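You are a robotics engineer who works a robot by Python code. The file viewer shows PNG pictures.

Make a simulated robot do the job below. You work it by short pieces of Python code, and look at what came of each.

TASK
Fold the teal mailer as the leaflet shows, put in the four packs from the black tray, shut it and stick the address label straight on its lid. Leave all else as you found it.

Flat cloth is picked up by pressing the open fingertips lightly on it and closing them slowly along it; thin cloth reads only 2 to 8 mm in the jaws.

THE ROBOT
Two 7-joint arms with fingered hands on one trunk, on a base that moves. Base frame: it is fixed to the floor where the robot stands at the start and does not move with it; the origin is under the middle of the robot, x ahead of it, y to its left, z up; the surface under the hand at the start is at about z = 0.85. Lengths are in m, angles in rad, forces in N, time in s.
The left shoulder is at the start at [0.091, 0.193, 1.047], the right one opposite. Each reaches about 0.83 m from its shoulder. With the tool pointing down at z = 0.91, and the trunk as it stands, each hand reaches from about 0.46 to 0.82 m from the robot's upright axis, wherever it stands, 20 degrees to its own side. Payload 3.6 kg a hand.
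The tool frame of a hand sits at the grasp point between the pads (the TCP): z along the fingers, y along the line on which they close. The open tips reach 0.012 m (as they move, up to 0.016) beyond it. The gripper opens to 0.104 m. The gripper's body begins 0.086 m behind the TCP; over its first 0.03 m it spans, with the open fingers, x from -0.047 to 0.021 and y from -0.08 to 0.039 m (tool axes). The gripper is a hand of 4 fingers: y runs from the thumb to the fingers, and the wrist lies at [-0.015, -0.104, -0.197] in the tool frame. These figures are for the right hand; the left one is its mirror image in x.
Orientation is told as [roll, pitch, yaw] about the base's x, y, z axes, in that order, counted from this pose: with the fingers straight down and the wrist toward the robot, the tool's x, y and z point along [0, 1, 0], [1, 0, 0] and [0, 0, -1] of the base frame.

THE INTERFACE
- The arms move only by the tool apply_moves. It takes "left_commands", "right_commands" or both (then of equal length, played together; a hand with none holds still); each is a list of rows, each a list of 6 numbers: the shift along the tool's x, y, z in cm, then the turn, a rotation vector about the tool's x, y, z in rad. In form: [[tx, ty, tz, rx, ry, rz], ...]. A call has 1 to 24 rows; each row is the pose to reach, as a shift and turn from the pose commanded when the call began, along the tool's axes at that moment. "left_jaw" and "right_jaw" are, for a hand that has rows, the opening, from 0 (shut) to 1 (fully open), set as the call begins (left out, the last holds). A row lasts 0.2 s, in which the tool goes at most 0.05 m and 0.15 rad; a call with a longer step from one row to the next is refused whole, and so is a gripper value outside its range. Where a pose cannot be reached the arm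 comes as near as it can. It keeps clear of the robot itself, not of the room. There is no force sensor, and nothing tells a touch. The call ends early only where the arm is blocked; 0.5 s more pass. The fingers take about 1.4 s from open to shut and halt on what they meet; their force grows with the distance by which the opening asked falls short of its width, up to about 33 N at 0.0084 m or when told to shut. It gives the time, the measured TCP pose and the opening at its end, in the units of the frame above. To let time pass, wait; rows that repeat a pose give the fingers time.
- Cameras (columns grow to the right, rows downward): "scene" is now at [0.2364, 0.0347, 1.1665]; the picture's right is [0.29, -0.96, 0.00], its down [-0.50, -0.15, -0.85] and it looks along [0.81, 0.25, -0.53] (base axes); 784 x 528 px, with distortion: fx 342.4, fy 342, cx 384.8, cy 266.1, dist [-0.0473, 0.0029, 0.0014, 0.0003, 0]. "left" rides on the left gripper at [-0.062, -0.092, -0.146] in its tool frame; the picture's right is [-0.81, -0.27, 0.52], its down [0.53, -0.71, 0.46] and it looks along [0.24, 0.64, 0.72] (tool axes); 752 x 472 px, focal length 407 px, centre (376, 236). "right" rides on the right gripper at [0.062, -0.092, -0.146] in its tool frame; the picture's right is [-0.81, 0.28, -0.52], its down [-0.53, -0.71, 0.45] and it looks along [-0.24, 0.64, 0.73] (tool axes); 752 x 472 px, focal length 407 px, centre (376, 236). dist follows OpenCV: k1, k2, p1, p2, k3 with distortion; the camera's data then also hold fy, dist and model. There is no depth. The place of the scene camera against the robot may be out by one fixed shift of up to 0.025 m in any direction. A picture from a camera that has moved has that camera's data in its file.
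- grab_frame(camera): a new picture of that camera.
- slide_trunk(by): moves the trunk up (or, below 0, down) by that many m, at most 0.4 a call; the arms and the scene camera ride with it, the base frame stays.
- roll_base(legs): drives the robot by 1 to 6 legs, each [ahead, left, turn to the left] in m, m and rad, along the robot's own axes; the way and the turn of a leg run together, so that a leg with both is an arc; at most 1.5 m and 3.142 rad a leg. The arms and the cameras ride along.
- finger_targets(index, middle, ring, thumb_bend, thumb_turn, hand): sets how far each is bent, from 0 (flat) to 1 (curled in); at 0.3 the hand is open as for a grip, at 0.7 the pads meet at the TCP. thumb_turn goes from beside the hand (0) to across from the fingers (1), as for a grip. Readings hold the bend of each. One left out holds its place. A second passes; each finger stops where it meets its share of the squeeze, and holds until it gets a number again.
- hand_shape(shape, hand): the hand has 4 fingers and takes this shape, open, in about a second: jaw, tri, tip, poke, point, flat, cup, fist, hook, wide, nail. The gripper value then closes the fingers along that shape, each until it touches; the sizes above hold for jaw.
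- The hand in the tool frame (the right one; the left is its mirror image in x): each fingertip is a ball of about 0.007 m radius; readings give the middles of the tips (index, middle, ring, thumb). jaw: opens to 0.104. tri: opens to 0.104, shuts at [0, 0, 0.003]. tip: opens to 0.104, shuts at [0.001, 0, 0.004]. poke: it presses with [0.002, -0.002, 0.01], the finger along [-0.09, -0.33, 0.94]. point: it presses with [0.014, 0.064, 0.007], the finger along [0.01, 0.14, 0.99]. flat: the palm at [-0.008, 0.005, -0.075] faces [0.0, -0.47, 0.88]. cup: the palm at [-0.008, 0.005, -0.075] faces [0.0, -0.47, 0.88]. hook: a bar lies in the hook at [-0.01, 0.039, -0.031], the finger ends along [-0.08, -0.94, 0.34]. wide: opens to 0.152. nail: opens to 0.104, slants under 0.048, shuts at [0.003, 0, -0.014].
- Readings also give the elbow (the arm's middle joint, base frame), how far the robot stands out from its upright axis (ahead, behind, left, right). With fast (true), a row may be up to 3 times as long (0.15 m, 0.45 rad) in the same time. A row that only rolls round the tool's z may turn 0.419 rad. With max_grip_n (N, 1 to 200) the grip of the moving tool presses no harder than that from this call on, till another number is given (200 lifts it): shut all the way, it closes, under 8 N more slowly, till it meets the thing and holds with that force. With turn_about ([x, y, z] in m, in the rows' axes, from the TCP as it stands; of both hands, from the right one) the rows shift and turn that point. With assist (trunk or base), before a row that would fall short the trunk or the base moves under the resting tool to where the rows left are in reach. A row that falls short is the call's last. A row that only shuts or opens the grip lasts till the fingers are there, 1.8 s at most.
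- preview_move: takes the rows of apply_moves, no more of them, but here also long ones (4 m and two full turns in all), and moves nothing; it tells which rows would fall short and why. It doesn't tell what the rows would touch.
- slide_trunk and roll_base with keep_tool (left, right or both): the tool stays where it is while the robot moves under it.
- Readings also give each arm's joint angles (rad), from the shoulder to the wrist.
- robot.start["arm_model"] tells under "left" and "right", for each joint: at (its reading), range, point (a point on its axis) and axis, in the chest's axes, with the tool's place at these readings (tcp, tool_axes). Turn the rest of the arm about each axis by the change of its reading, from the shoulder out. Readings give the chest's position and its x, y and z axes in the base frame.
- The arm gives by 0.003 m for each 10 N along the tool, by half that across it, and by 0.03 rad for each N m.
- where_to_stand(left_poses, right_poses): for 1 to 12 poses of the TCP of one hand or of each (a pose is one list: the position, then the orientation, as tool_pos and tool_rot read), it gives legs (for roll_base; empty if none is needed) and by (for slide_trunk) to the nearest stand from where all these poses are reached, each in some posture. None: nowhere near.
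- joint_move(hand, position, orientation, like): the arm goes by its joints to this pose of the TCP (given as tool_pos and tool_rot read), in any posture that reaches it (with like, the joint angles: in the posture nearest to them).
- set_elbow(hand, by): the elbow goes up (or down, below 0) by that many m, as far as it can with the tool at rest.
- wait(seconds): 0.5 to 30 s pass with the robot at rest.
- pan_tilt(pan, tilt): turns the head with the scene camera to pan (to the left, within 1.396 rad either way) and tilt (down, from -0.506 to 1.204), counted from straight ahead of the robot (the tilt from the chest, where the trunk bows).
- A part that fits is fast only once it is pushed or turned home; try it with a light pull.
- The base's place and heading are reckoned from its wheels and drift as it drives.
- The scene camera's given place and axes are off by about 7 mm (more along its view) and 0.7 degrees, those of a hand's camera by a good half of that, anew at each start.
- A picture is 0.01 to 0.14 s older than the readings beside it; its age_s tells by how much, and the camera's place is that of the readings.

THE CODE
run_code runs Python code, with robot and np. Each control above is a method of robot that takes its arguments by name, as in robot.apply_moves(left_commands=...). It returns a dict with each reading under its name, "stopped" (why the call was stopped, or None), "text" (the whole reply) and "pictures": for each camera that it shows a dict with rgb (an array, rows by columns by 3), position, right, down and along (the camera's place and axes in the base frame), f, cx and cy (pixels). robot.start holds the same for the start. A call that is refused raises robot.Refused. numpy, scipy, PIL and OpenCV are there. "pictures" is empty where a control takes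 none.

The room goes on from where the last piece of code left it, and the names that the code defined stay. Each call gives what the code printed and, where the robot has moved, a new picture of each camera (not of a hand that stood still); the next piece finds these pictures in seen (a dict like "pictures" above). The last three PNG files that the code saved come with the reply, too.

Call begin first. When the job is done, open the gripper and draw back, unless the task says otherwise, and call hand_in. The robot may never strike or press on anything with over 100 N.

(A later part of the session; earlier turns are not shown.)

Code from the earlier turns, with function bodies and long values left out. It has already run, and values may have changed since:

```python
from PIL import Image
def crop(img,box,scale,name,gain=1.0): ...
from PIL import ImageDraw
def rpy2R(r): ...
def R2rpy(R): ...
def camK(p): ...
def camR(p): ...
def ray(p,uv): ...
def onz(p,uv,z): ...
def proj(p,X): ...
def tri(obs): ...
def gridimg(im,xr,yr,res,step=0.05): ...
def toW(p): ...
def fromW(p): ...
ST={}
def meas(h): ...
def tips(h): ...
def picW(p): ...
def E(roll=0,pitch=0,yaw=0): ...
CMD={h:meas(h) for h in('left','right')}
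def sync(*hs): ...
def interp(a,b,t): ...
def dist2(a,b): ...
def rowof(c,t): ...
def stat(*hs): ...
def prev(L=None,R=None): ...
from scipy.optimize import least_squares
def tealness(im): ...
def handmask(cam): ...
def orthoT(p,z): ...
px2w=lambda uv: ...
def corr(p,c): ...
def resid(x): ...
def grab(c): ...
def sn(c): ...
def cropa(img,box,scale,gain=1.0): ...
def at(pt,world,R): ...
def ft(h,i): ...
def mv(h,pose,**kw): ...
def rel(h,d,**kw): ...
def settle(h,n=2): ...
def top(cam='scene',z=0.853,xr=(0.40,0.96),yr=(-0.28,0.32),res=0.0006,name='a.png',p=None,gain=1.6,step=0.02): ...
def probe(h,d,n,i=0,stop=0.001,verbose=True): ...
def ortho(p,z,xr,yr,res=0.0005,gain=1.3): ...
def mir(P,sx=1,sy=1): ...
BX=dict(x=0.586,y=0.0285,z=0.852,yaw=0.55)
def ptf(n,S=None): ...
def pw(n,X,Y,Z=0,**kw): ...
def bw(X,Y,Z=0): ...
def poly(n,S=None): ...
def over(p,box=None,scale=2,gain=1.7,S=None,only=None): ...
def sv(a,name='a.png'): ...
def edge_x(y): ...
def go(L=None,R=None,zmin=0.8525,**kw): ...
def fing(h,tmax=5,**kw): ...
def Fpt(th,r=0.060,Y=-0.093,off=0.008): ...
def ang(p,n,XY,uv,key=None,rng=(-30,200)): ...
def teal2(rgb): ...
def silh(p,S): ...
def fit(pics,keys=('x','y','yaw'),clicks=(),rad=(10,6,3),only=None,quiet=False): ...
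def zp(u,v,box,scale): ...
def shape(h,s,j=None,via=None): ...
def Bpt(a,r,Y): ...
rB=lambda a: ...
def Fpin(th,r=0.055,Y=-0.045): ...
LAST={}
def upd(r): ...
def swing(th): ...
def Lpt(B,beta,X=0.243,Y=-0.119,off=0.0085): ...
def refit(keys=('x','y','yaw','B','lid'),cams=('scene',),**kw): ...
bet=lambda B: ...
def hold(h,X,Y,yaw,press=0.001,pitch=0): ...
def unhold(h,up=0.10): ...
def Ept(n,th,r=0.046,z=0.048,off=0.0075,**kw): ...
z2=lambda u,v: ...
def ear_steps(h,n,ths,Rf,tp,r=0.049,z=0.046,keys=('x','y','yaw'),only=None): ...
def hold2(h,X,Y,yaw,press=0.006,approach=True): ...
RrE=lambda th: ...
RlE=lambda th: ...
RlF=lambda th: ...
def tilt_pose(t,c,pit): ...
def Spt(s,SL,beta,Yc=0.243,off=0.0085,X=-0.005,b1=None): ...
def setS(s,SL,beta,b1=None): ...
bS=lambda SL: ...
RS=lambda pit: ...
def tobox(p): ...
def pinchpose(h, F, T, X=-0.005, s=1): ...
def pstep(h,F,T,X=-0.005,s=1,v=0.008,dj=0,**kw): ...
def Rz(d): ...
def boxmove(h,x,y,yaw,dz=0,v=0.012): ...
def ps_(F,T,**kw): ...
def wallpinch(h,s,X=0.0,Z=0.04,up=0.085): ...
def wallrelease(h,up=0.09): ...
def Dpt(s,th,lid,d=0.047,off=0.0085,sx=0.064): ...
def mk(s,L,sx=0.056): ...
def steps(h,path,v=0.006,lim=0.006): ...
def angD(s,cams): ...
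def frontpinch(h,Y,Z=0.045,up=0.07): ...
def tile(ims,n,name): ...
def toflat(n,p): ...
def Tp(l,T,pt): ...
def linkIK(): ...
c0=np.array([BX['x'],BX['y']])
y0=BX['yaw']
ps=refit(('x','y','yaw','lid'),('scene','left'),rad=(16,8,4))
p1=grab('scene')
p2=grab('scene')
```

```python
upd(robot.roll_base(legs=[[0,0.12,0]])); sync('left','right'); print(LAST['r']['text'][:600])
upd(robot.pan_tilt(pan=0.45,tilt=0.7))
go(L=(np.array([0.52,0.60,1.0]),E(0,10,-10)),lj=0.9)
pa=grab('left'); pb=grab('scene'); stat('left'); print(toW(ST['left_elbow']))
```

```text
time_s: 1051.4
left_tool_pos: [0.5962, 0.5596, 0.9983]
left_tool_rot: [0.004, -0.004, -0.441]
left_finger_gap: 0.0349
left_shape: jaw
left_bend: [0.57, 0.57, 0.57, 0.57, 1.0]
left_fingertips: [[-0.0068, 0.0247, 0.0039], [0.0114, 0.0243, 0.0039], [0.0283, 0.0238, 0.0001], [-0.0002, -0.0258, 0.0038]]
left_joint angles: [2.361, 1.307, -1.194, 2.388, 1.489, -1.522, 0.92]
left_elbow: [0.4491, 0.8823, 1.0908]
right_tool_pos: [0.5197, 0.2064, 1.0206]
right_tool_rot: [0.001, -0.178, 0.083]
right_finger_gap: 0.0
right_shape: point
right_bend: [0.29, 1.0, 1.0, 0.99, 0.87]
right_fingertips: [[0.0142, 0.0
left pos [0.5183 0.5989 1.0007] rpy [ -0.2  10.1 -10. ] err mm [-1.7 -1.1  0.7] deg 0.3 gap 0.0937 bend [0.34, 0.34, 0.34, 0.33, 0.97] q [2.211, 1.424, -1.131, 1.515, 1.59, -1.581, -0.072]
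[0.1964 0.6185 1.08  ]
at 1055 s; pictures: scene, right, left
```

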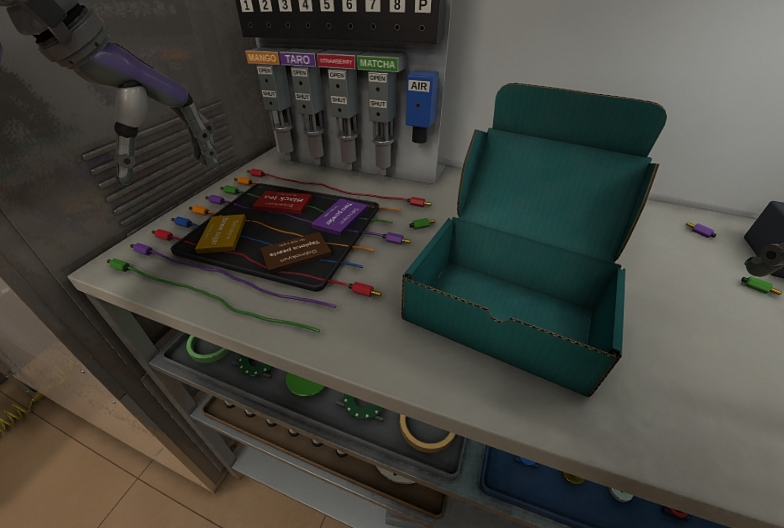

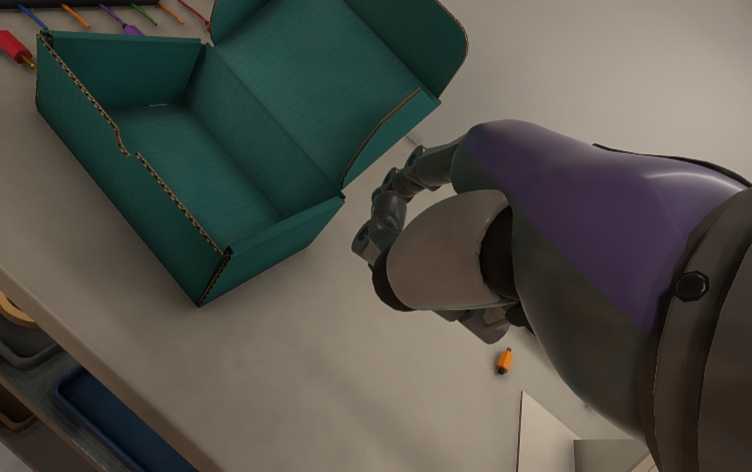

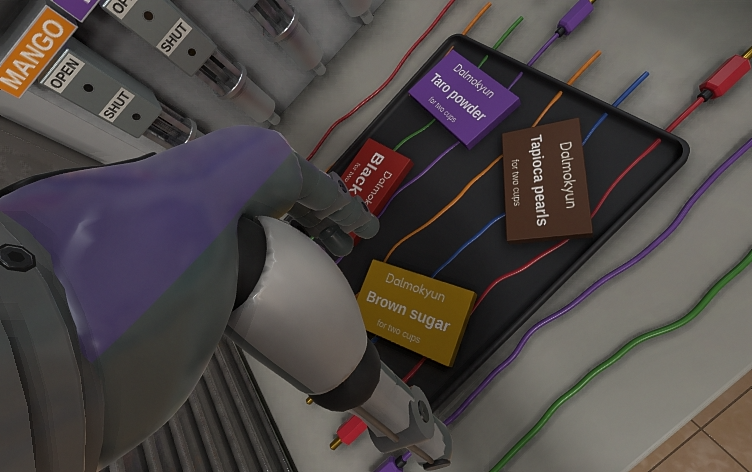

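```python
mv('left',(np.array([0.57,0.64,0.99]),E(0,8,-12)))
pc=grab('left'); stat('left')
sv(cropa(pa['rgb'],(320,30,620,390),3,1.7),'a.png'); sv(cropa(pc['rgb'],(352,0,712,330),3,1.7),'c.png'); sv(cropa(pb['rgb'],(170,175,390,295),5,2),'b.png')
```

```text
left pos [0.5694 0.6407 0.9883] rpy [ -0.2   8.  -11.8] err mm [-0.6  0.7 -1.7] deg 0.3 gap 0.0937 bend [0.34, 0.34, 0.34, 0.33, 0.97] q [2.199, 1.276, -1.117, 1.176, 1.55, -1.532, -0.309]
at 1056 s; pictures: scene, left, a.png, c.png, b.png
```

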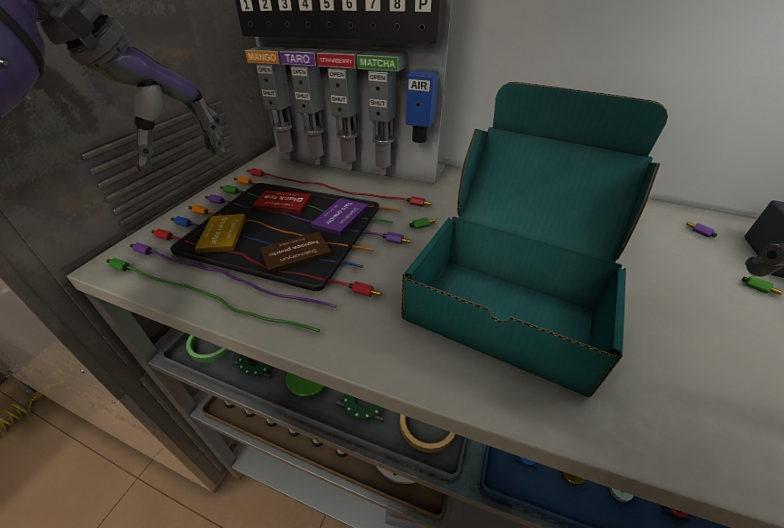

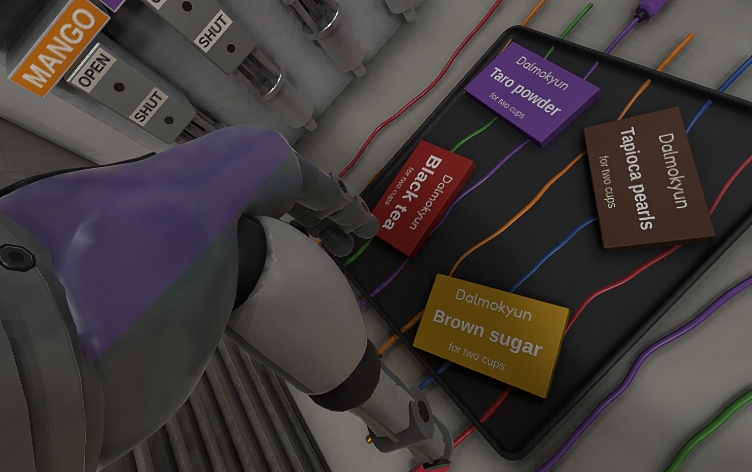

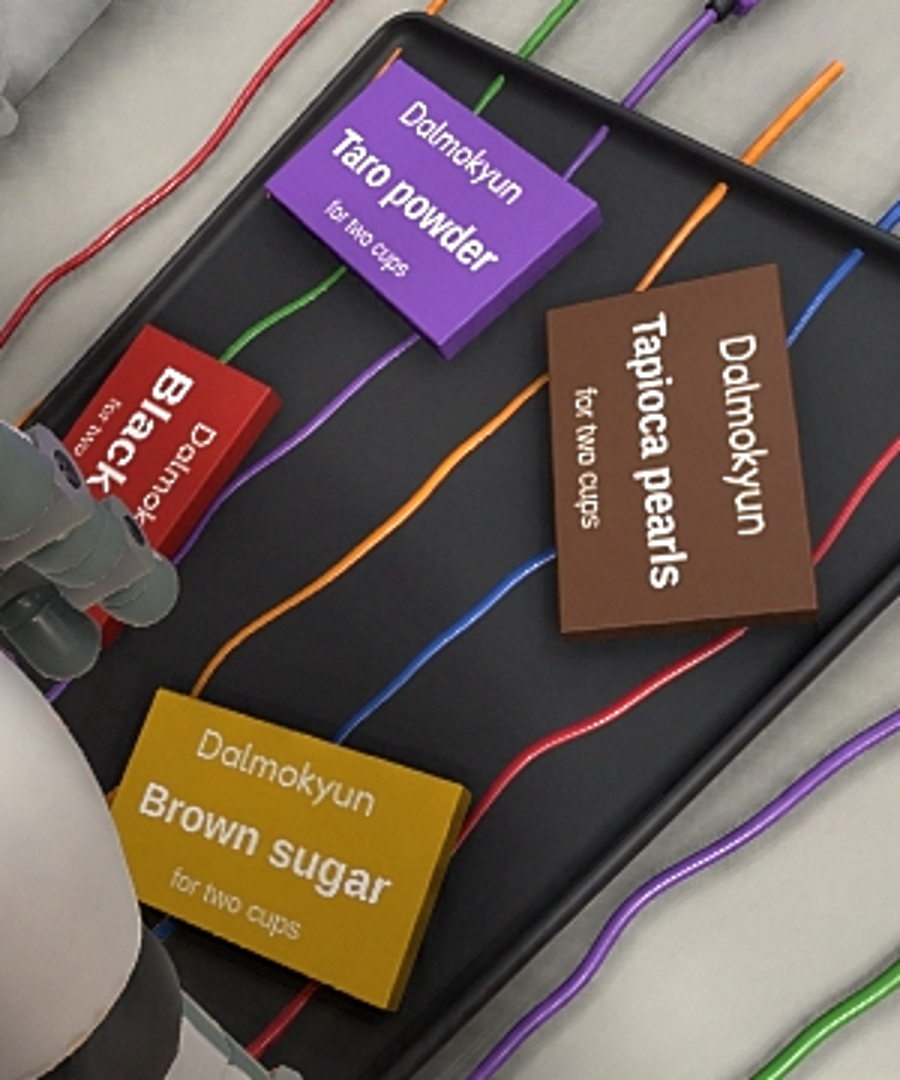

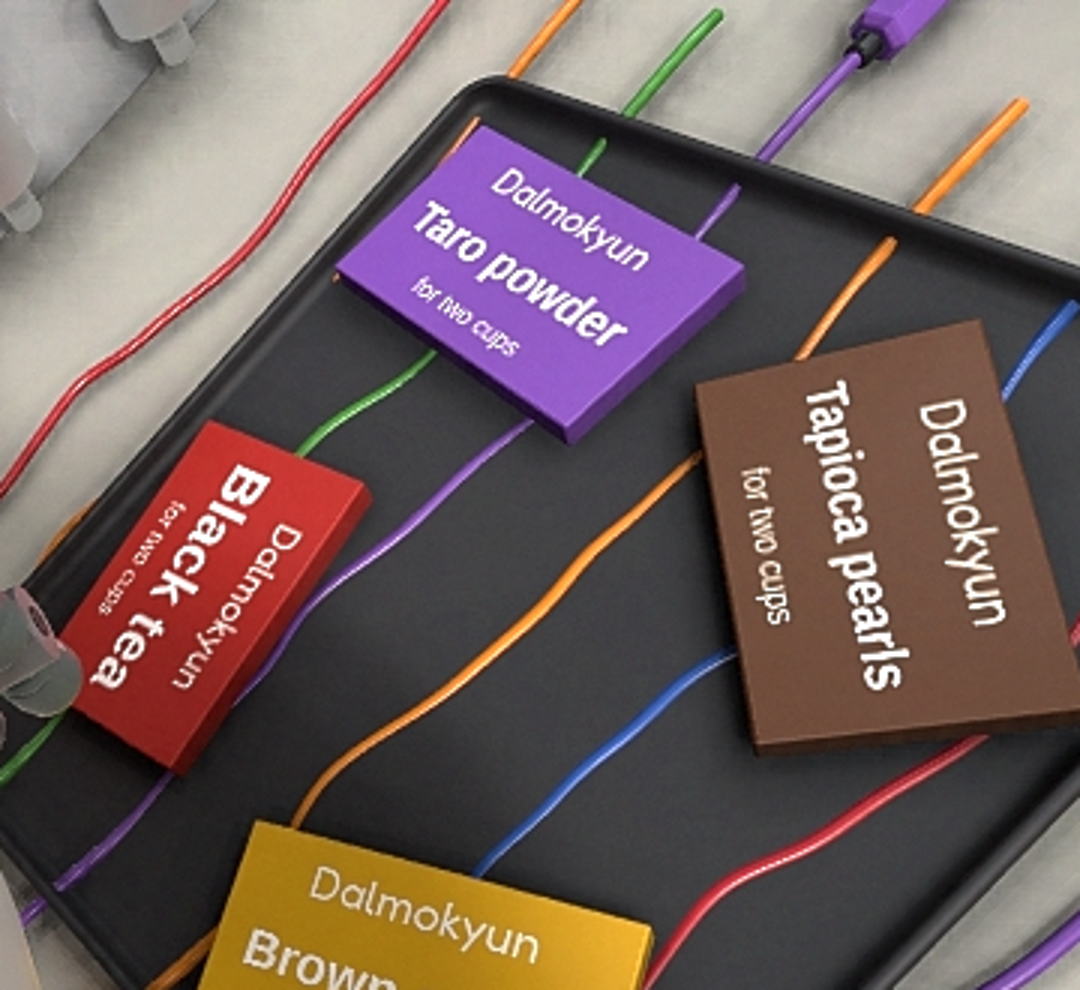

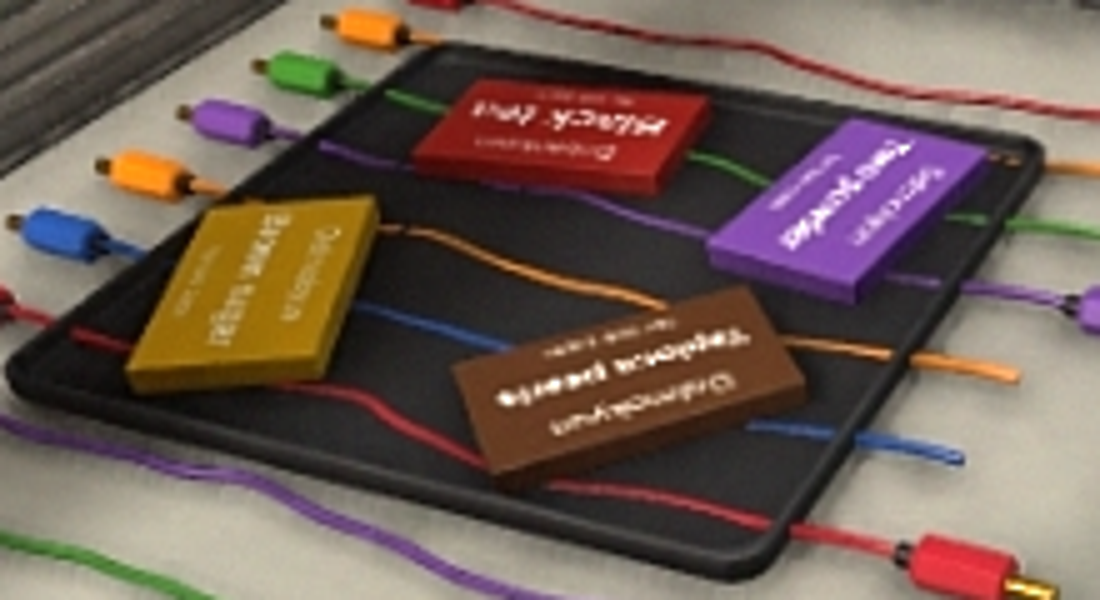

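```python
A=lambda u,v:(pa,np.array([320+u/3-0.5+1/6,30+v/3-0.5+1/6])); C=lambda u,v:(pc,np.array([352+u/3-0.5+1/6,v/3-0.5+1/6])); Bq=lambda u,v:(pb,np.array([170+u/5-0.4,175+v/5-0.4]))
obs={'purple':[[A(399,59),C(482,125),Bq(992,146)],[A(596,202),C(743,264),Bq(856,277)],[A(445,347),C(566,430),Bq(708,237)],[A(266,187),C(335,266),Bq(850,118)]],
'brown':[[A(546,312),C(694,386),Bq(745,286)],[A(776,264),C(978,320),Bq(805,378)],[A(817,609),Bq(493,472)],[A(561,633),C(756,744),Bq(453,362)]],
'red':[[A(150,324),C(210,421),Bq(709,95)],[A(273,391),C(366,483),Bq(657,175)],[C(173,765),Bq(414,152)],[Bq(474,80)]],
'yellow':[[A(160,688),C(256,821),Bq(377,195)],[A(464,784),C(650,923),Bq(319,358)],[A(389,1008),Bq(127,369)],[Bq(211,206)]]}
PK={}
for k,cs in obs.items():
    P=[tri(o) for o in cs if len(o)>1]; print(k,[(x.round(4).tolist(),np.abs(e).max()) for x,e in P])
    c0=np.mean([P[0][0],P[2][0]],0); d=P[1][0]-P[0][0]
    def cor(x):
        a=np.radians(x[3]); u=np.array([np.cos(a),np.sin(a),0]); w=np.array([np.sin(a),-np.cos(a),0]); c=x[:3]*0.001
        return [c+(-u*x[4]-w*x[5])*0.0005,c+(u*x[4]-w*x[5])*0.0005,c+(u*x[4]+w*x[5])*0.0005,c+(-u*x[4]+w*x[5])*0.0005]
    f=lambda x:np.concatenate([proj(p,q)[0]-uv for q,o in zip(cor(x),cs) for p,uv in o])
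    so=least_squares(f,np.r_[c0*1000,np.degrees(np.arctan2(d[1],d[0])),np.linalg.norm(d)*1000,np.linalg.norm(P[2][0]-P[1][0])*1000]); x=so.x
    yaw=x[3] if x[4]>abs(x[5]) else x[3]+90; yaw=(yaw+90)%180-90
    PK[k]=dict(c=x[:3]*0.001,long=yaw,L=max(x[4],abs(x[5]))*0.001,W=min(x[4],abs(x[5]))*0.001); print('  ',PK[k],'rms',np.sqrt(np.mean(so.fun**2)).round(2))
print('bottom corner purple',tri([A(448,358),C(570,443),Bq(710,262)])); print('tray rim',tri([A(400,20),C(485,82),Bq(1035,138)]))
fit([pb],('x','y','yaw','lid'),rad=(10,6,3))
```

```text
purple [([0.7401, 0.4377, 0.8666], np.float64(0.9)), ([0.6473, 0.4386, 0.8672], np.float64(1.7)), ([0.6458, 0.4949, 0.8676], np.float64(1.9)), ([0.7384, 0.4948, 0.8673], np.float64(1.6))]
   {'c': array([0.6938, 0.4663, 0.8666]), 'long': np.float64(-0.07146873979604607), 'L': np.float64(0.09274585743798408), 'W': np.float64(0.056544632348585325)} rms 0.96
brown [([0.6314, 0.4697, 0.866], np.float64(2.4)), ([0.5966, 0.4254, 0.8665], np.float64(2.3)), ([0.5231, 0.4821, 0.8664], np.float64(2.9)), ([0.5583, 0.5268, 0.8668], np.float64(2.3))]
   {'c': array([0.5783, 0.4757, 0.8662]), 'long': np.float64(-37.96372638859039), 'L': np.float64(0.09259044785462432), 'W': np.float64(0.0566315206465167)} rms 1.17
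red [([0.7294, 0.5518, 0.8677], np.float64(1.5)), ([0.6761, 0.5371, 0.8659], np.float64(1.3)), ([0.6513, 0.6269, 0.8667], np.float64(1.6))]
   {'c': array([0.6908, 0.5893, 0.867 ]), 'long': np.float64(-74.43277901757534), 'L': np.float64(0.09342337030725568), 'W': np.float64(0.055768707460009295)} rms 0.92
yellow [([0.6237, 0.6185, 0.8662], np.float64(2.0)), ([0.5452, 0.5692, 0.8642], np.float64(2.7)), ([0.5131, 0.6162, 0.8671], np.float64(3.2))]
   {'c': array([0.5697, 0.6177, 0.8656]), 'long': np.float64(32.52846214793237), 'L': np.float64(0.09333613384249555), 'W': np.float64(0.05702355141524717)} rms 1.23
bottom corner purple (array([0.6467, 0.4949, 0.8589]), [array([-0.4,  2.2]), array([1.4, 0.5]), array([ 1., -1.])])
tray rim (array([0.7523, 0.4267, 0.8662]), [array([0.4, 0.4]), array([-0.1,  0.2]), array([ 0.2, -0.3])])
fit {'x': 0.586, 'y': 0.1688, 'yaw': -4.5, 'lid': -39.2} n 323 med px 0.69
at 1056 s; pictures: none, as the robot has not moved
```

```python
top(z=0.8655,xr=(0.49,0.79),yr=(0.38,0.71),res=0.0003,p=pc,name='a.png',gain=2.6,step=0.02)
top(z=0.8655,xr=(0.49,0.79),yr=(0.38,0.71),res=0.0003,p=pb,name='b.png',gain=2.6,step=0.02)
```

```text
at 1056 s; pictures: a.png, b.png
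```

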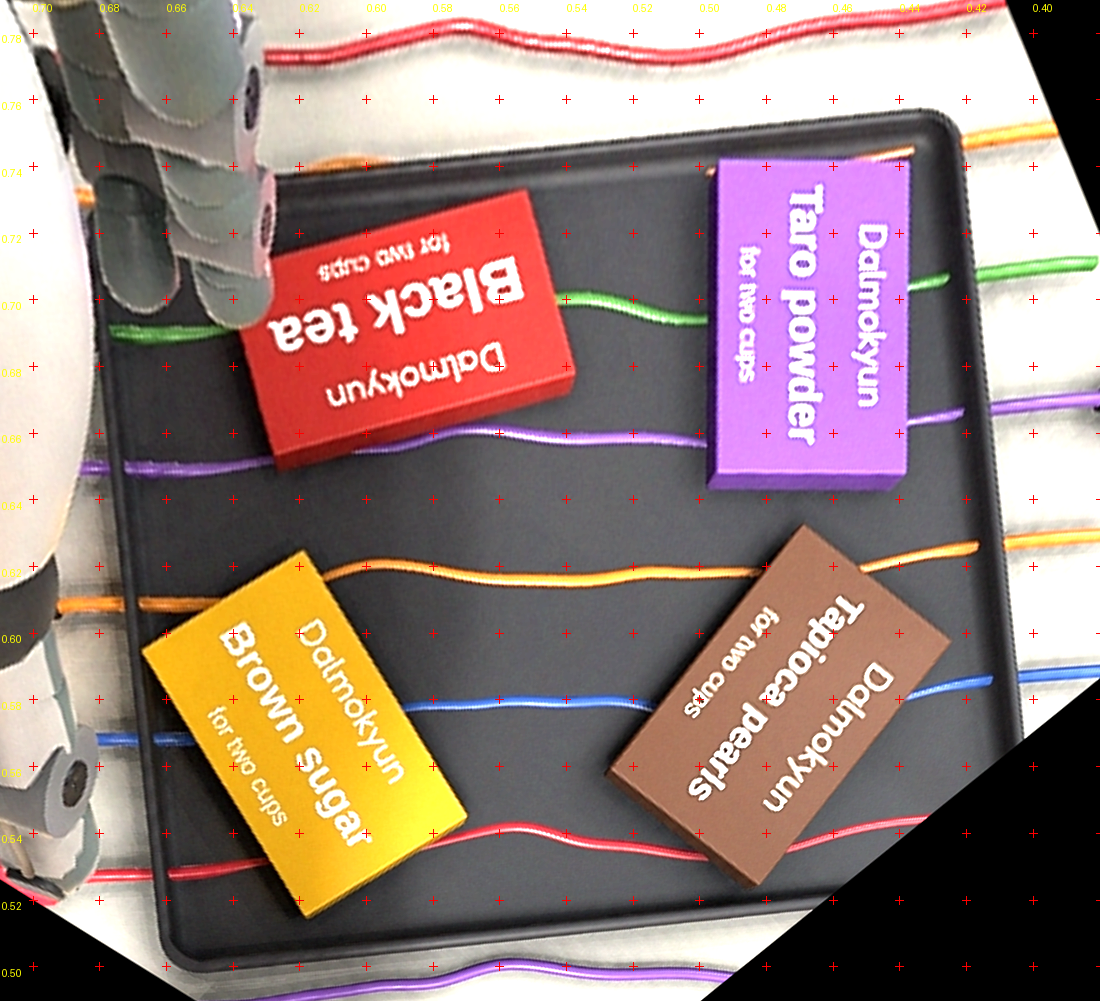

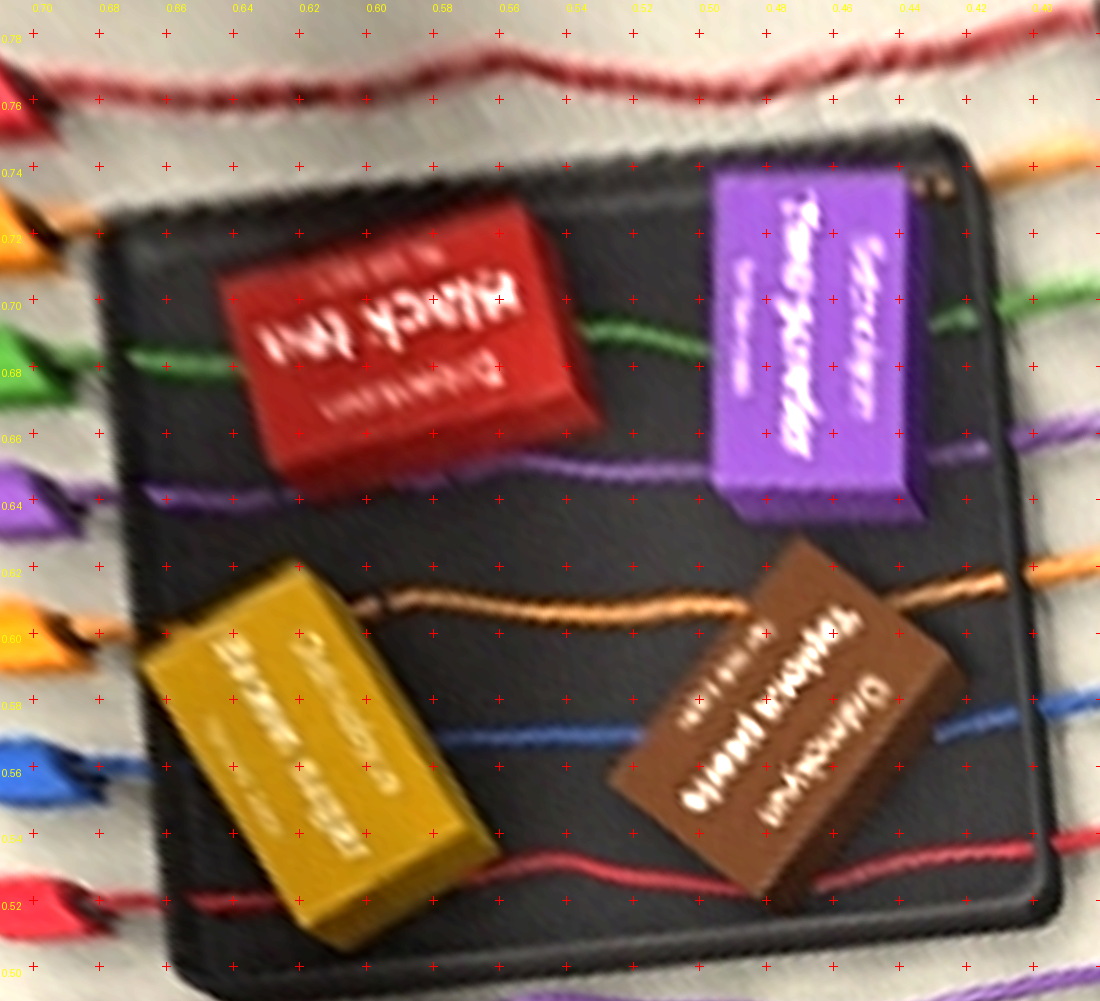

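```python
shape('left','tri',0.68); print(ST['left_finger_gap'])
def pkpose(k,yaw,dy=0,dx=0,z=0.8625):
    R=E(0,0,yaw); c=PK[k]['c'].copy(); c[2]=z
    return at([0.002,0,0.0035],c+R@[dx,dy,0],R)
G={'brown':pkpose('brown',52),'yellow':pkpose('yellow',-57.5),'red':pkpose('red',15.6,dx=0.012),'purple':pkpose('purple',-90)}
for k,P in G.items(): print(k); prev(L=[(P[0]+[0,0,0.08],P[1]),P])
P=G['brown']; mv('left',(np.array([0.57,0.52,0.97]),E(0,0,20))); mv('left',(P[0]+[0,0,0.025],P[1])); settle('left'); stat('left'); print(tips('left'),toW(ST['left_elbow']))
```

```text
left tri [0.43, 0.43, 0.95, 0.42, 0.99] [[-0.0091, 0.0424, 0.0041], [0.0094, 0.0421, 0.0037], [0.0252, -0.0063, -0.0549], [-0.0002, -0.0433, 0.0029]]
0.0712
brown
every row is in reach
left fingertips at the last pose, as now bent (base frame): [[0.785, 0.676, 0.863], [0.775, 0.69, 0.863], [0.726, 0.674, 0.922], [0.712, 0.632, 0.864]]
yellow
every row is in reach
left fingertips at the last pose, as now bent (base frame): [[0.776, 0.755, 0.863], [0.793, 0.761, 0.863], [0.794, 0.812, 0.921], [0.759, 0.839, 0.863]]
red
every row is in reach
left fingertips at the last pose, as now bent (base frame): [[0.926, 0.741, 0.862], [0.925, 0.759, 0.862], [0.876, 0.774, 0.921], [0.841, 0.749, 0.864]]
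purple
left hand would fall short: row 1, 2 (row 1: the arm is stretched; short by 0.055 m and 0.349 rad; no clear posture reaches the last pose from here; it does with the base 0.1 m ahead and 0.0 to the left; it does with the tool turned by [0.262, -0.454, 0.0] rad about the base axes; with assist the robot looks for a place from which the rows are in reach)
left fingertips at the last pose, as now bent (base frame): [[0.832, 0.582, 0.863], [0.85, 0.577, 0.863], [0.878, 0.621, 0.922], [0.863, 0.662, 0.864]]
left pos [0.5804 0.4747 0.8912] rpy [-0.1  0.3 52.1] err mm [0.5 0.3 0.2] deg 0.3 gap 0.0712 bend [0.43, 0.43, 0.95, 0.42, 0.99] q [2.063, 1.133, -1.337, 1.934, 0.925, -1.763, 1.597]
[[0.6136 0.5026 0.8869]
 [0.5989 0.5137 0.8873]
 [0.5568 0.4855 0.9461]
 [0.5539 0.4404 0.8885]] [0.2843 0.5855 1.0468]
at 1063 s; pictures: scene, left
```

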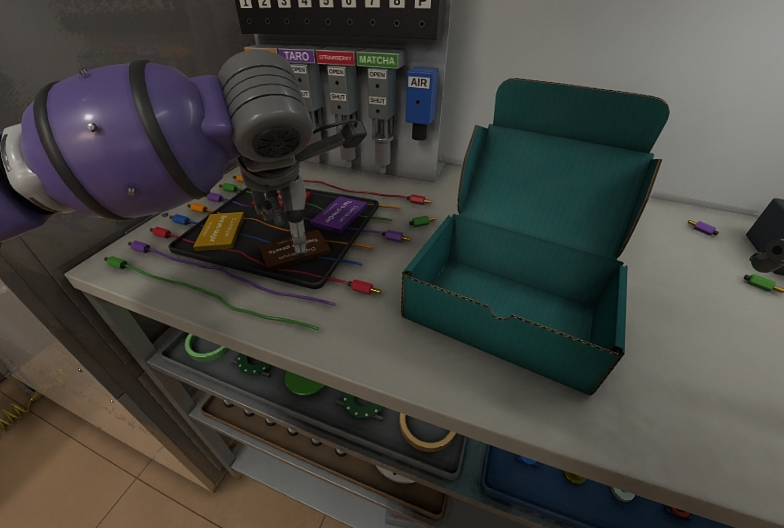

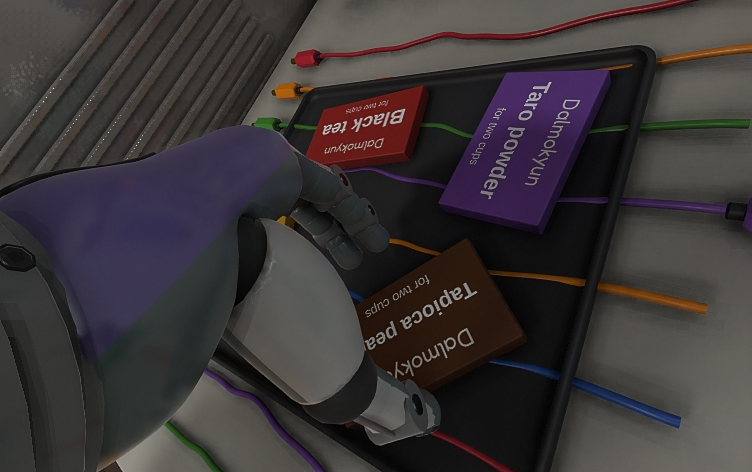

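```python
p=grab('left')
print(onz(p,np.array([467,239.]),0.8665),onz(p,np.array([527,334.]),0.8665),onz(p,np.array([439,207.]),0.8665),onz(p,np.array([541,228.]),0.8665))
mv('left',P,v=0.006); stat('left'); print(tips('left')[:,2])
go(L=(None,None),lj=0,max_grip_n=10,hold=6); stat('left'); print(ST['left_fingertips'])
rel('left',[0,0,0.02],v=0.005); rel('left',[0,0,0.05],v=0.015); stat('left')
```

```text
[0.6327 0.4656 0.8665] [0.5998 0.4208 0.8665] [0.6462 0.4899 0.8665] [0.6475 0.4336 0.8665]
left pos [0.5793 0.4736 0.8671] rpy [-0.1  0.3 52.1] err mm [-0.6 -0.8  1.1] deg 0.3 gap 0.0712 bend [0.43, 0.43, 0.95, 0.42, 0.99] q [2.009, 1.138, -1.353, 1.937, 0.887, -1.719, 1.627]
[0.8628 0.8632 0.922  0.8644]
left pos [0.5793 0.4736 0.8672] rpy [-0.1  0.3 52.1] err mm [-0.6 -0.8  1.2] deg 0.3 gap 0.0516 bend [0.51, 0.51, 1.0, 0.51, 1.0] q [2.009, 1.138, -1.353, 1.937, 0.887, -1.719, 1.627]
[[-0.0083, 0.032, 0.0041], [0.0093, 0.0315, 0.0042], [0.0243, -0.0045, -0.0649], [0.0007, -0.036, 0.0019]]
left pos [0.5786 0.4735 0.9374] rpy [-0.1  0.3 52.1] err mm [-1.3 -0.9  1.4] deg 0.3 gap 0.0522 bend [0.51, 0.51, 1.0, 0.49, 0.99] q [2.119, 1.112, -1.257, 1.911, 0.97, -1.859, 1.532]
at 1069 s; pictures: scene, left
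```

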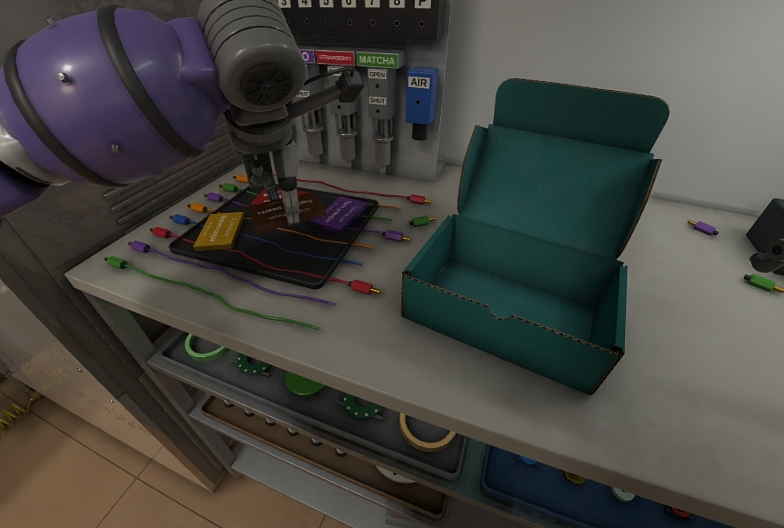

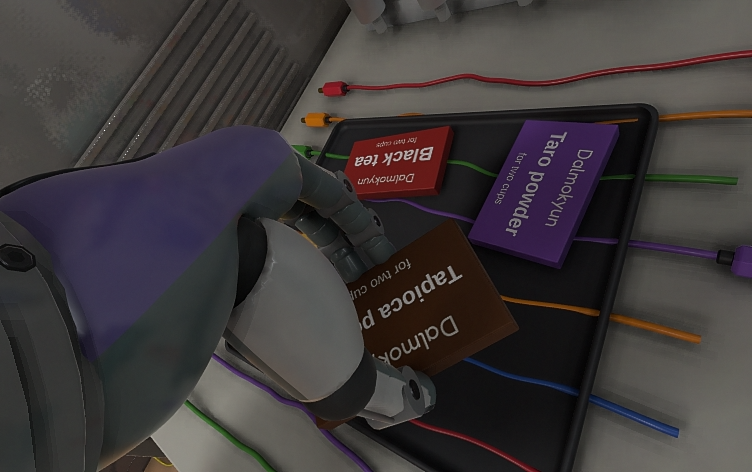

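```python
p=grab('left'); pm,Rm=meas('left')
for uv in ([457,221.],[521,329.]): print(Rm.T@(onz(p,np.array(uv),pm[2]-0.0005)-pm))
def boxpose(Z,X=0.003,Y=0.0,rel_=0): return at([0.002,0,0.0035],bw(X,Y,Z),E(0,0,BX['yaw']+rel_))
mv('left',(np.array([0.56,0.42,0.985]),E(0,0,15)),v=0.02,w=0.08)
mv('left',boxpose(0.125,X=-0.005),v=0.02,w=0.08); settle('left')
ps=refit(('x','y','yaw'),('scene','left'),rad=(8,5,3))
mv('left',boxpose(0.03),v=0.015); settle('left'); stat('left')
```

```text
[-0.0498  0.0197  0.0005]
[-0.05   -0.036   0.0007]
fit {'x': 0.5862, 'y': 0.1683, 'yaw': -5.0} n 311 med px 0.82
left pos [0.5885 0.1665 0.886 ] rpy [ 0.2  0.5 -4.9] err mm [-0.5  0.4  0.5] deg 0.5 gap 0.0515 bend [0.51, 0.51, 1.0, 0.5, 1.0] q [2.094, 0.581, -1.393, 1.955, 0.946, -1.525, 1.253]
at 1079 s; pictures: scene, left
```

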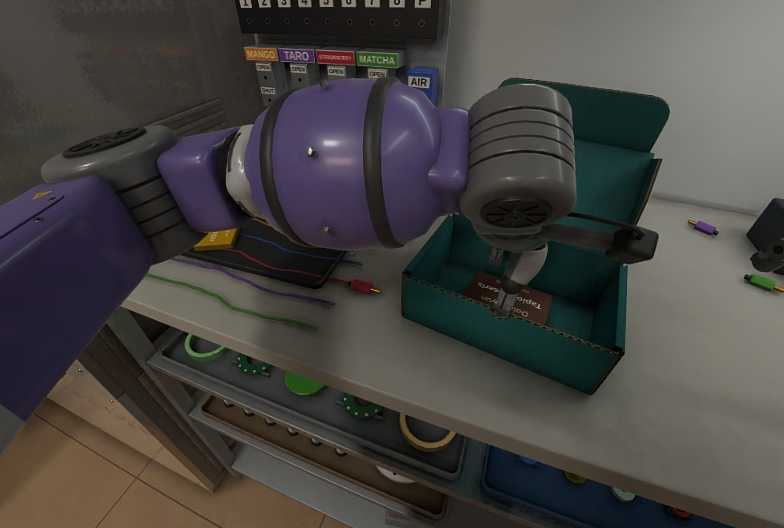

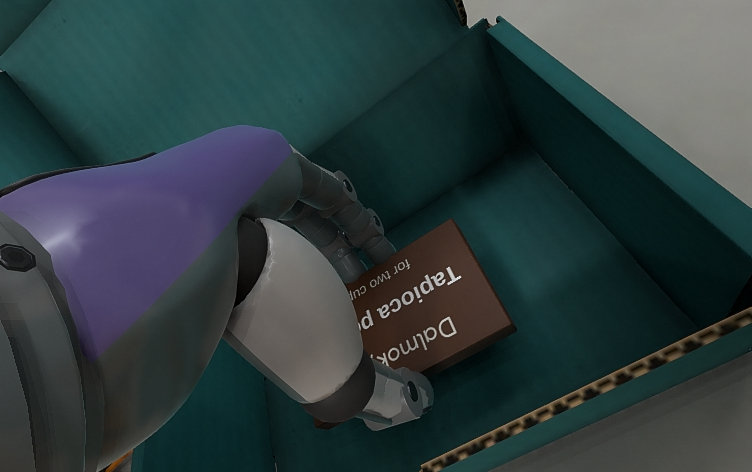

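```python
def place(n,X=0.003):
    mv('left',boxpose(0.0098+n*0.012,X=X),v=0.005); print('lag',((meas('left')[0]-CMD['left'][0])*1000).round(1),tips('left')[:,2])
    go(L=(None,None),lj=0.62,hold=4); rel('left',[0,0,0.02],v=0.008); mv('left',boxpose(0.125,X=-0.005),v=0.025)
place(0); q=grab('left'); sv(q['rgb'],'a.png')
mv('left',(np.array([0.56,0.42,0.985]),E(0,0,-20)))
P=G['yellow']; go(L=(P[0]+[0,0,0.07],P[1]),lj=0.68); print(toW(ST['left_elbow'])); mv('left',(P[0]+[0,0,0.025],P[1])); settle('left'); stat('left'); print(tips('left'),toW(ST['left_elbow']))
```

```text
lag [1.1 0.2 1.5] [0.8624 0.8624 0.9322 0.8633]
[0.2758 0.5915 1.0611]
left pos [0.5683 0.6162 0.8889] rpy [  0.1  -0.1 -57.6] err mm [ 0.3 -0.5 -2.1] deg 0.2 gap 0.0696 bend [0.43, 0.43, 0.95, 0.43, 0.99] q [1.909, 1.197, -1.018, 0.927, 1.934, -1.569, -1.264]
[[0.583  0.5758 0.8848]
 [0.5997 0.5848 0.8841]
 [0.5856 0.6351 0.9441]
 [0.5451 0.6523 0.8861]] [0.2626 0.5957 1.0418]
at 1091 s; pictures: scene, left, a.png
```

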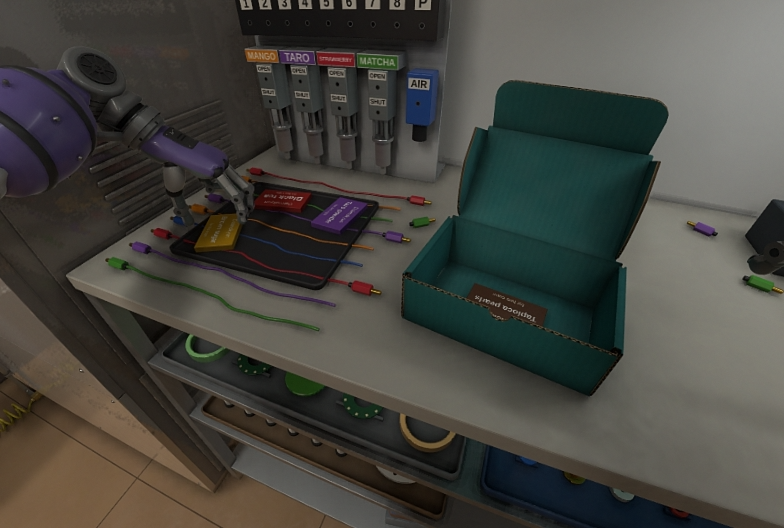

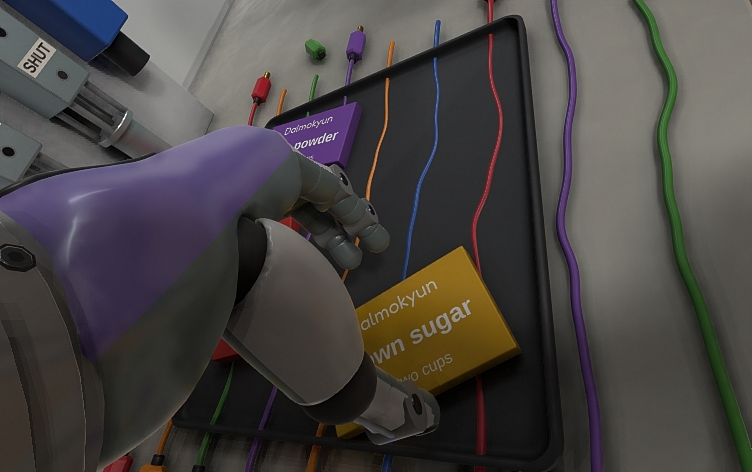

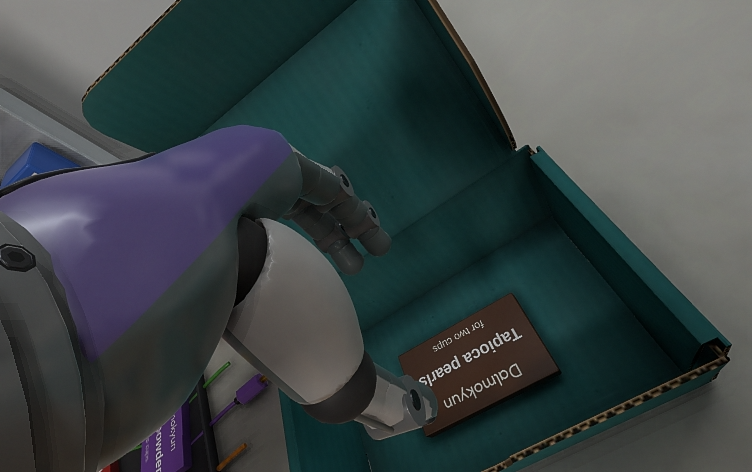

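```python
def refine(uv1,uv2,z=0.8665):
    # uv1: far (finger side) corner, uv2: near (thumb side) corner of the end at tool -x
    p=grab('left'); pm,Rm=meas('left'); a=onz(p,np.array(uv1,float),z); b=onz(p,np.array(uv2,float),z)
    d=(a-b)/np.linalg.norm(a-b); n=np.array([-d[1],d[0],0]); c=(a+b)/2+n*0.0465
    print('centre',c,'w',np.linalg.norm(a-b).round(4),'yaw',np.degrees(np.arctan2(d[1],d[0])).round(1),'tool',(Rm.T@(c-pm)).round(4)); return c
def down_to(P,v=0.006):
    mv('left',(P[0]+[0,0,0.009],P[1]),v=v); settle('left'); e=meas('left')[0]-CMD['left'][0]; e[2]=min(e[2],0.001)
    mv('left',(P[0]-e,P[1]),v=0.004); print('lag',((meas('left')[0]-P[0])*1000).round(1),tips('left')[:,2])
def grip():
    go(L=(None,None),lj=0,max_grip_n=10,hold=6); print('gap',ST['left_finger_gap'],ST['left_fingertips'])
    rel('left',[0,0,0.02],v=0.005); rel('left',[0,0,0.04],v=0.015); print('gap',ST['left_finger_gap'])
    return ST['left_finger_gap']>0.045
c=refine((461,247),(519,350)); PK['yellow']['c'][:2]=(c[:2]+PK['yellow']['c'][:2])/2
P=pkpose('yellow',-57.5); down_to(P); ok=grip()
q=grab('left'); sv(q['rgb'],'a.png')
if ok:
    mv('left',(np.array([0.56,0.42,0.985]),E(0,0,-20)),v=0.02,w=0.08); mv('left',boxpose(0.125,X=-0.005),v=0.02,w=0.08); mv('left',boxpose(0.04),v=0.015); settle('left'); stat('left')
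```

```text
centre [0.5678 0.6211 0.8665] w 0.0575 yaw -57.5 tool [ 0.0021 -0.0045  0.0224]
lag [-0.1  1.   0.3] [0.8623 0.8617 0.9215 0.8633]
gap 0.0518 [[-0.0096, 0.0327, 0.0038], [0.0091, 0.0324, 0.0038], [0.0252, -0.007, -0.0624], [0.0007, -0.0357, 0.0028]]
gap 0.0517
left pos [0.5893 0.1664 0.8937] rpy [-0.2  0.  -4.6] err mm [ 0.3  0.3 -1.8] deg 0.5 gap 0.052 bend [0.51, 0.5, 1.0, 0.5, 1.0] q [2.035, 0.576, -1.332, 1.96, 0.911, -1.559, 1.23]
at 1106 s; pictures: scene, left, a.png
```

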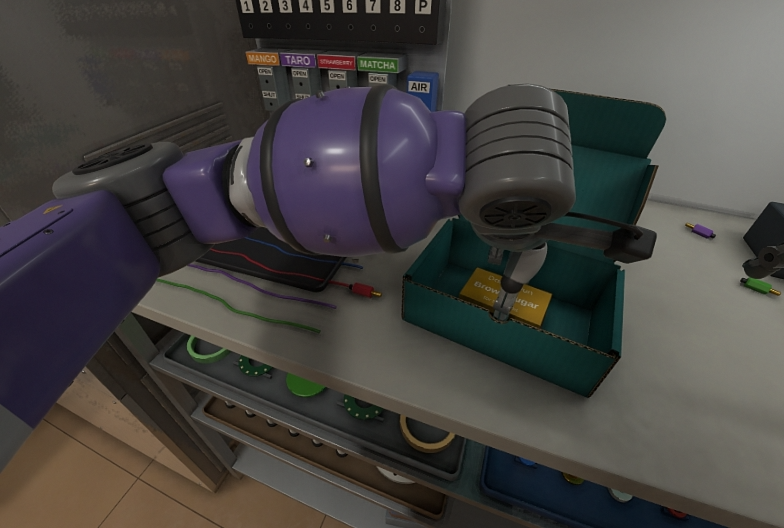

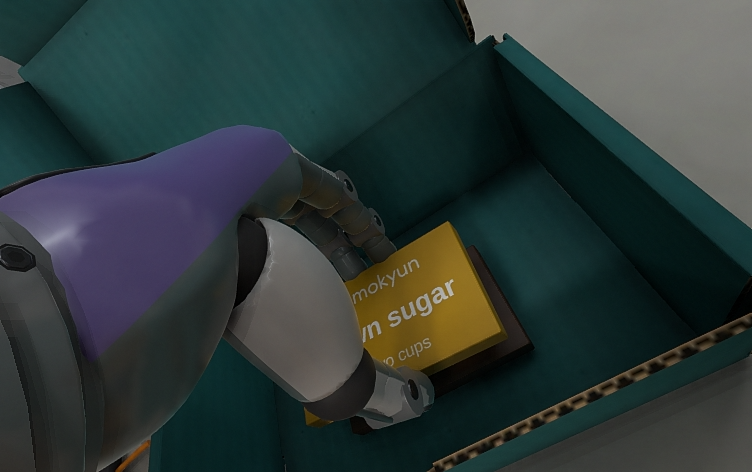

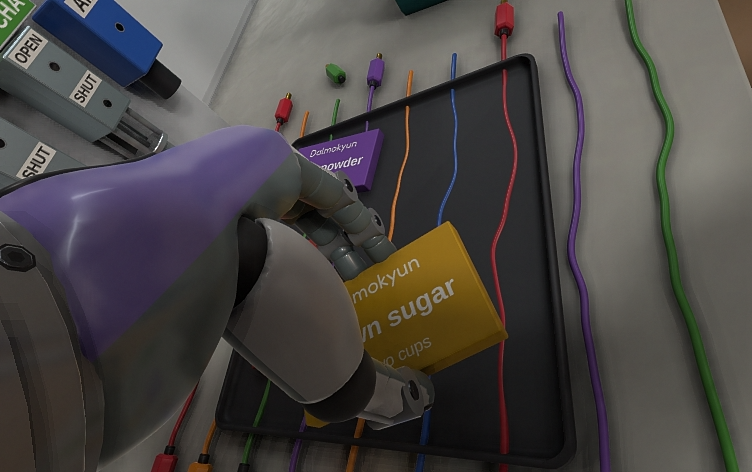

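```python
place(1); q=grab('left'); sv(q['rgb'],'a.png')
mv('left',(np.array([0.56,0.42,0.985]),E(0,0,5)))
P=pkpose('red',15.6,dx=0.014,dy=-0.003); go(L=(P[0]+[0,0,0.07],P[1]),lj=0.62); mv('left',(P[0]+[0,0,0.022],P[1])); settle('left'); stat('left'); print(tips('left'),toW(ST['left_elbow']))
```

```text
lag [-1.3 -0.2 -1.3] [0.8722 0.8721 0.9424 0.8731]
left pos [0.6846 0.6008 0.8877] rpy [ 0.3 -0.5 15.5] err mm [-0.   0.8 -0.3] deg 0.6 gap 0.0648 bend [0.45, 0.45, 0.95, 0.45, 0.99] q [1.916, 1.079, -1.117, 1.194, 1.14, -1.129, 0.375]
[[0.7254 0.6019 0.8846]
 [0.7199 0.6206 0.8839]
 [0.6709 0.6227 0.9424]
 [0.6456 0.5899 0.8836]] [0.295  0.5752 1.0421]
at 1118 s; pictures: scene, left, a.png
```

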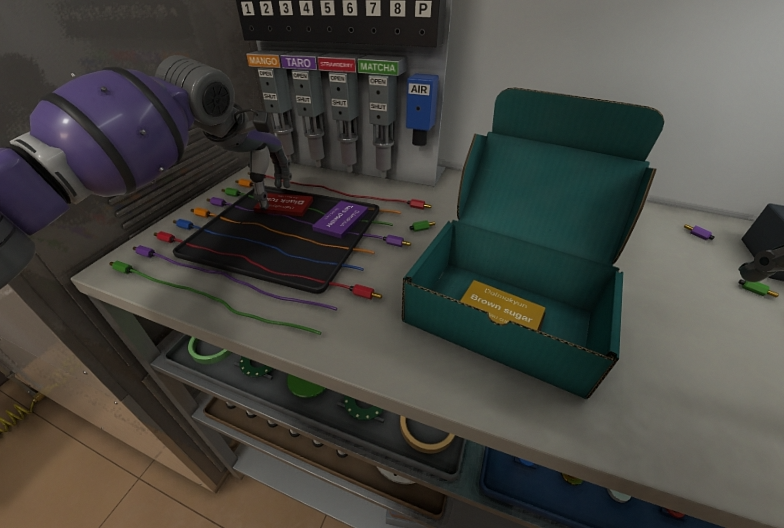

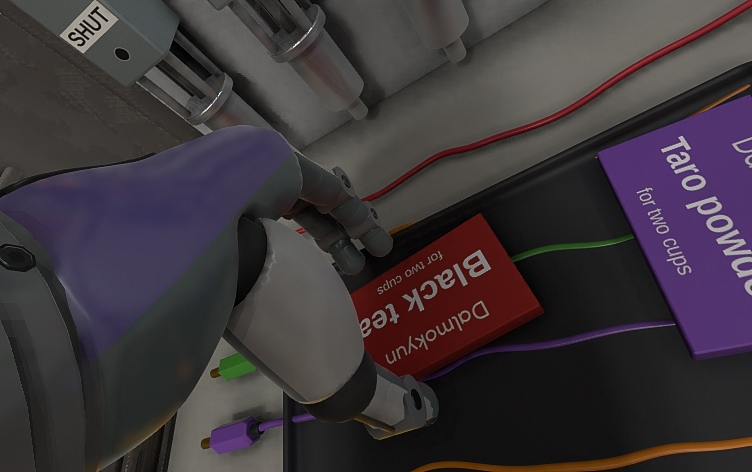

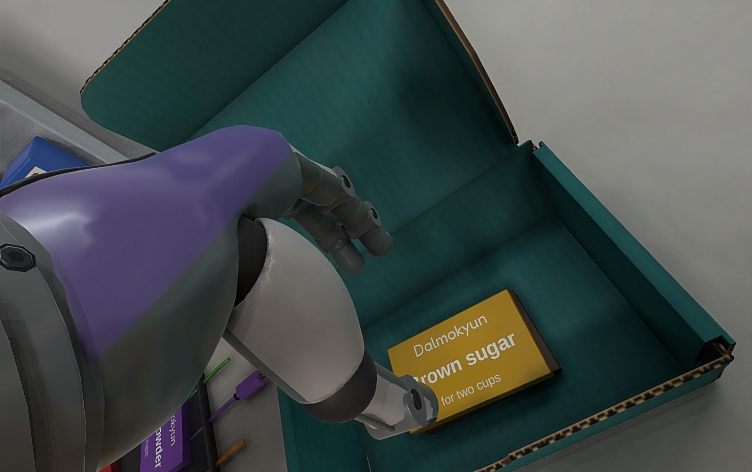

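```python
c=refine((480,213),(541,305)); p=grab('left')
I=Image.fromarray(cropa(p['rgb'],(300,170,570,450),3.5,2.2)); d=ImageDraw.Draw(I)
def mark(X,col,r=0.007):
    uv=(proj(p,X)[0]+0.5-[300,170])*3.5; rr=407*r/((X-p['position'])@p['along'])*3.5; d.ellipse([uv[0]-rr,uv[1]-rr,uv[0]+rr,uv[1]+rr],outline=col)
for t in tips('left')[[0,1,3]]: mark(t,'red'); mark(np.r_[t[:2],0.8665],'yellow')
k=PK['red']; a=np.radians(k['long']); u=np.array([np.cos(a),np.sin(a),0]); w=np.array([-u[1],u[0],0])
for s1 in(-1,1):
    for s2 in(-1,1): mark(k['c']+s1*u*0.0465+s2*w*0.028,'cyan',0.001)
I.save('a.png')
```

```text
centre [0.6929 0.5892 0.8665] w 0.0564 yaw 15.7 tool [-0.0136  0.0047  0.0212]
at 1118 s; pictures: a.png
```

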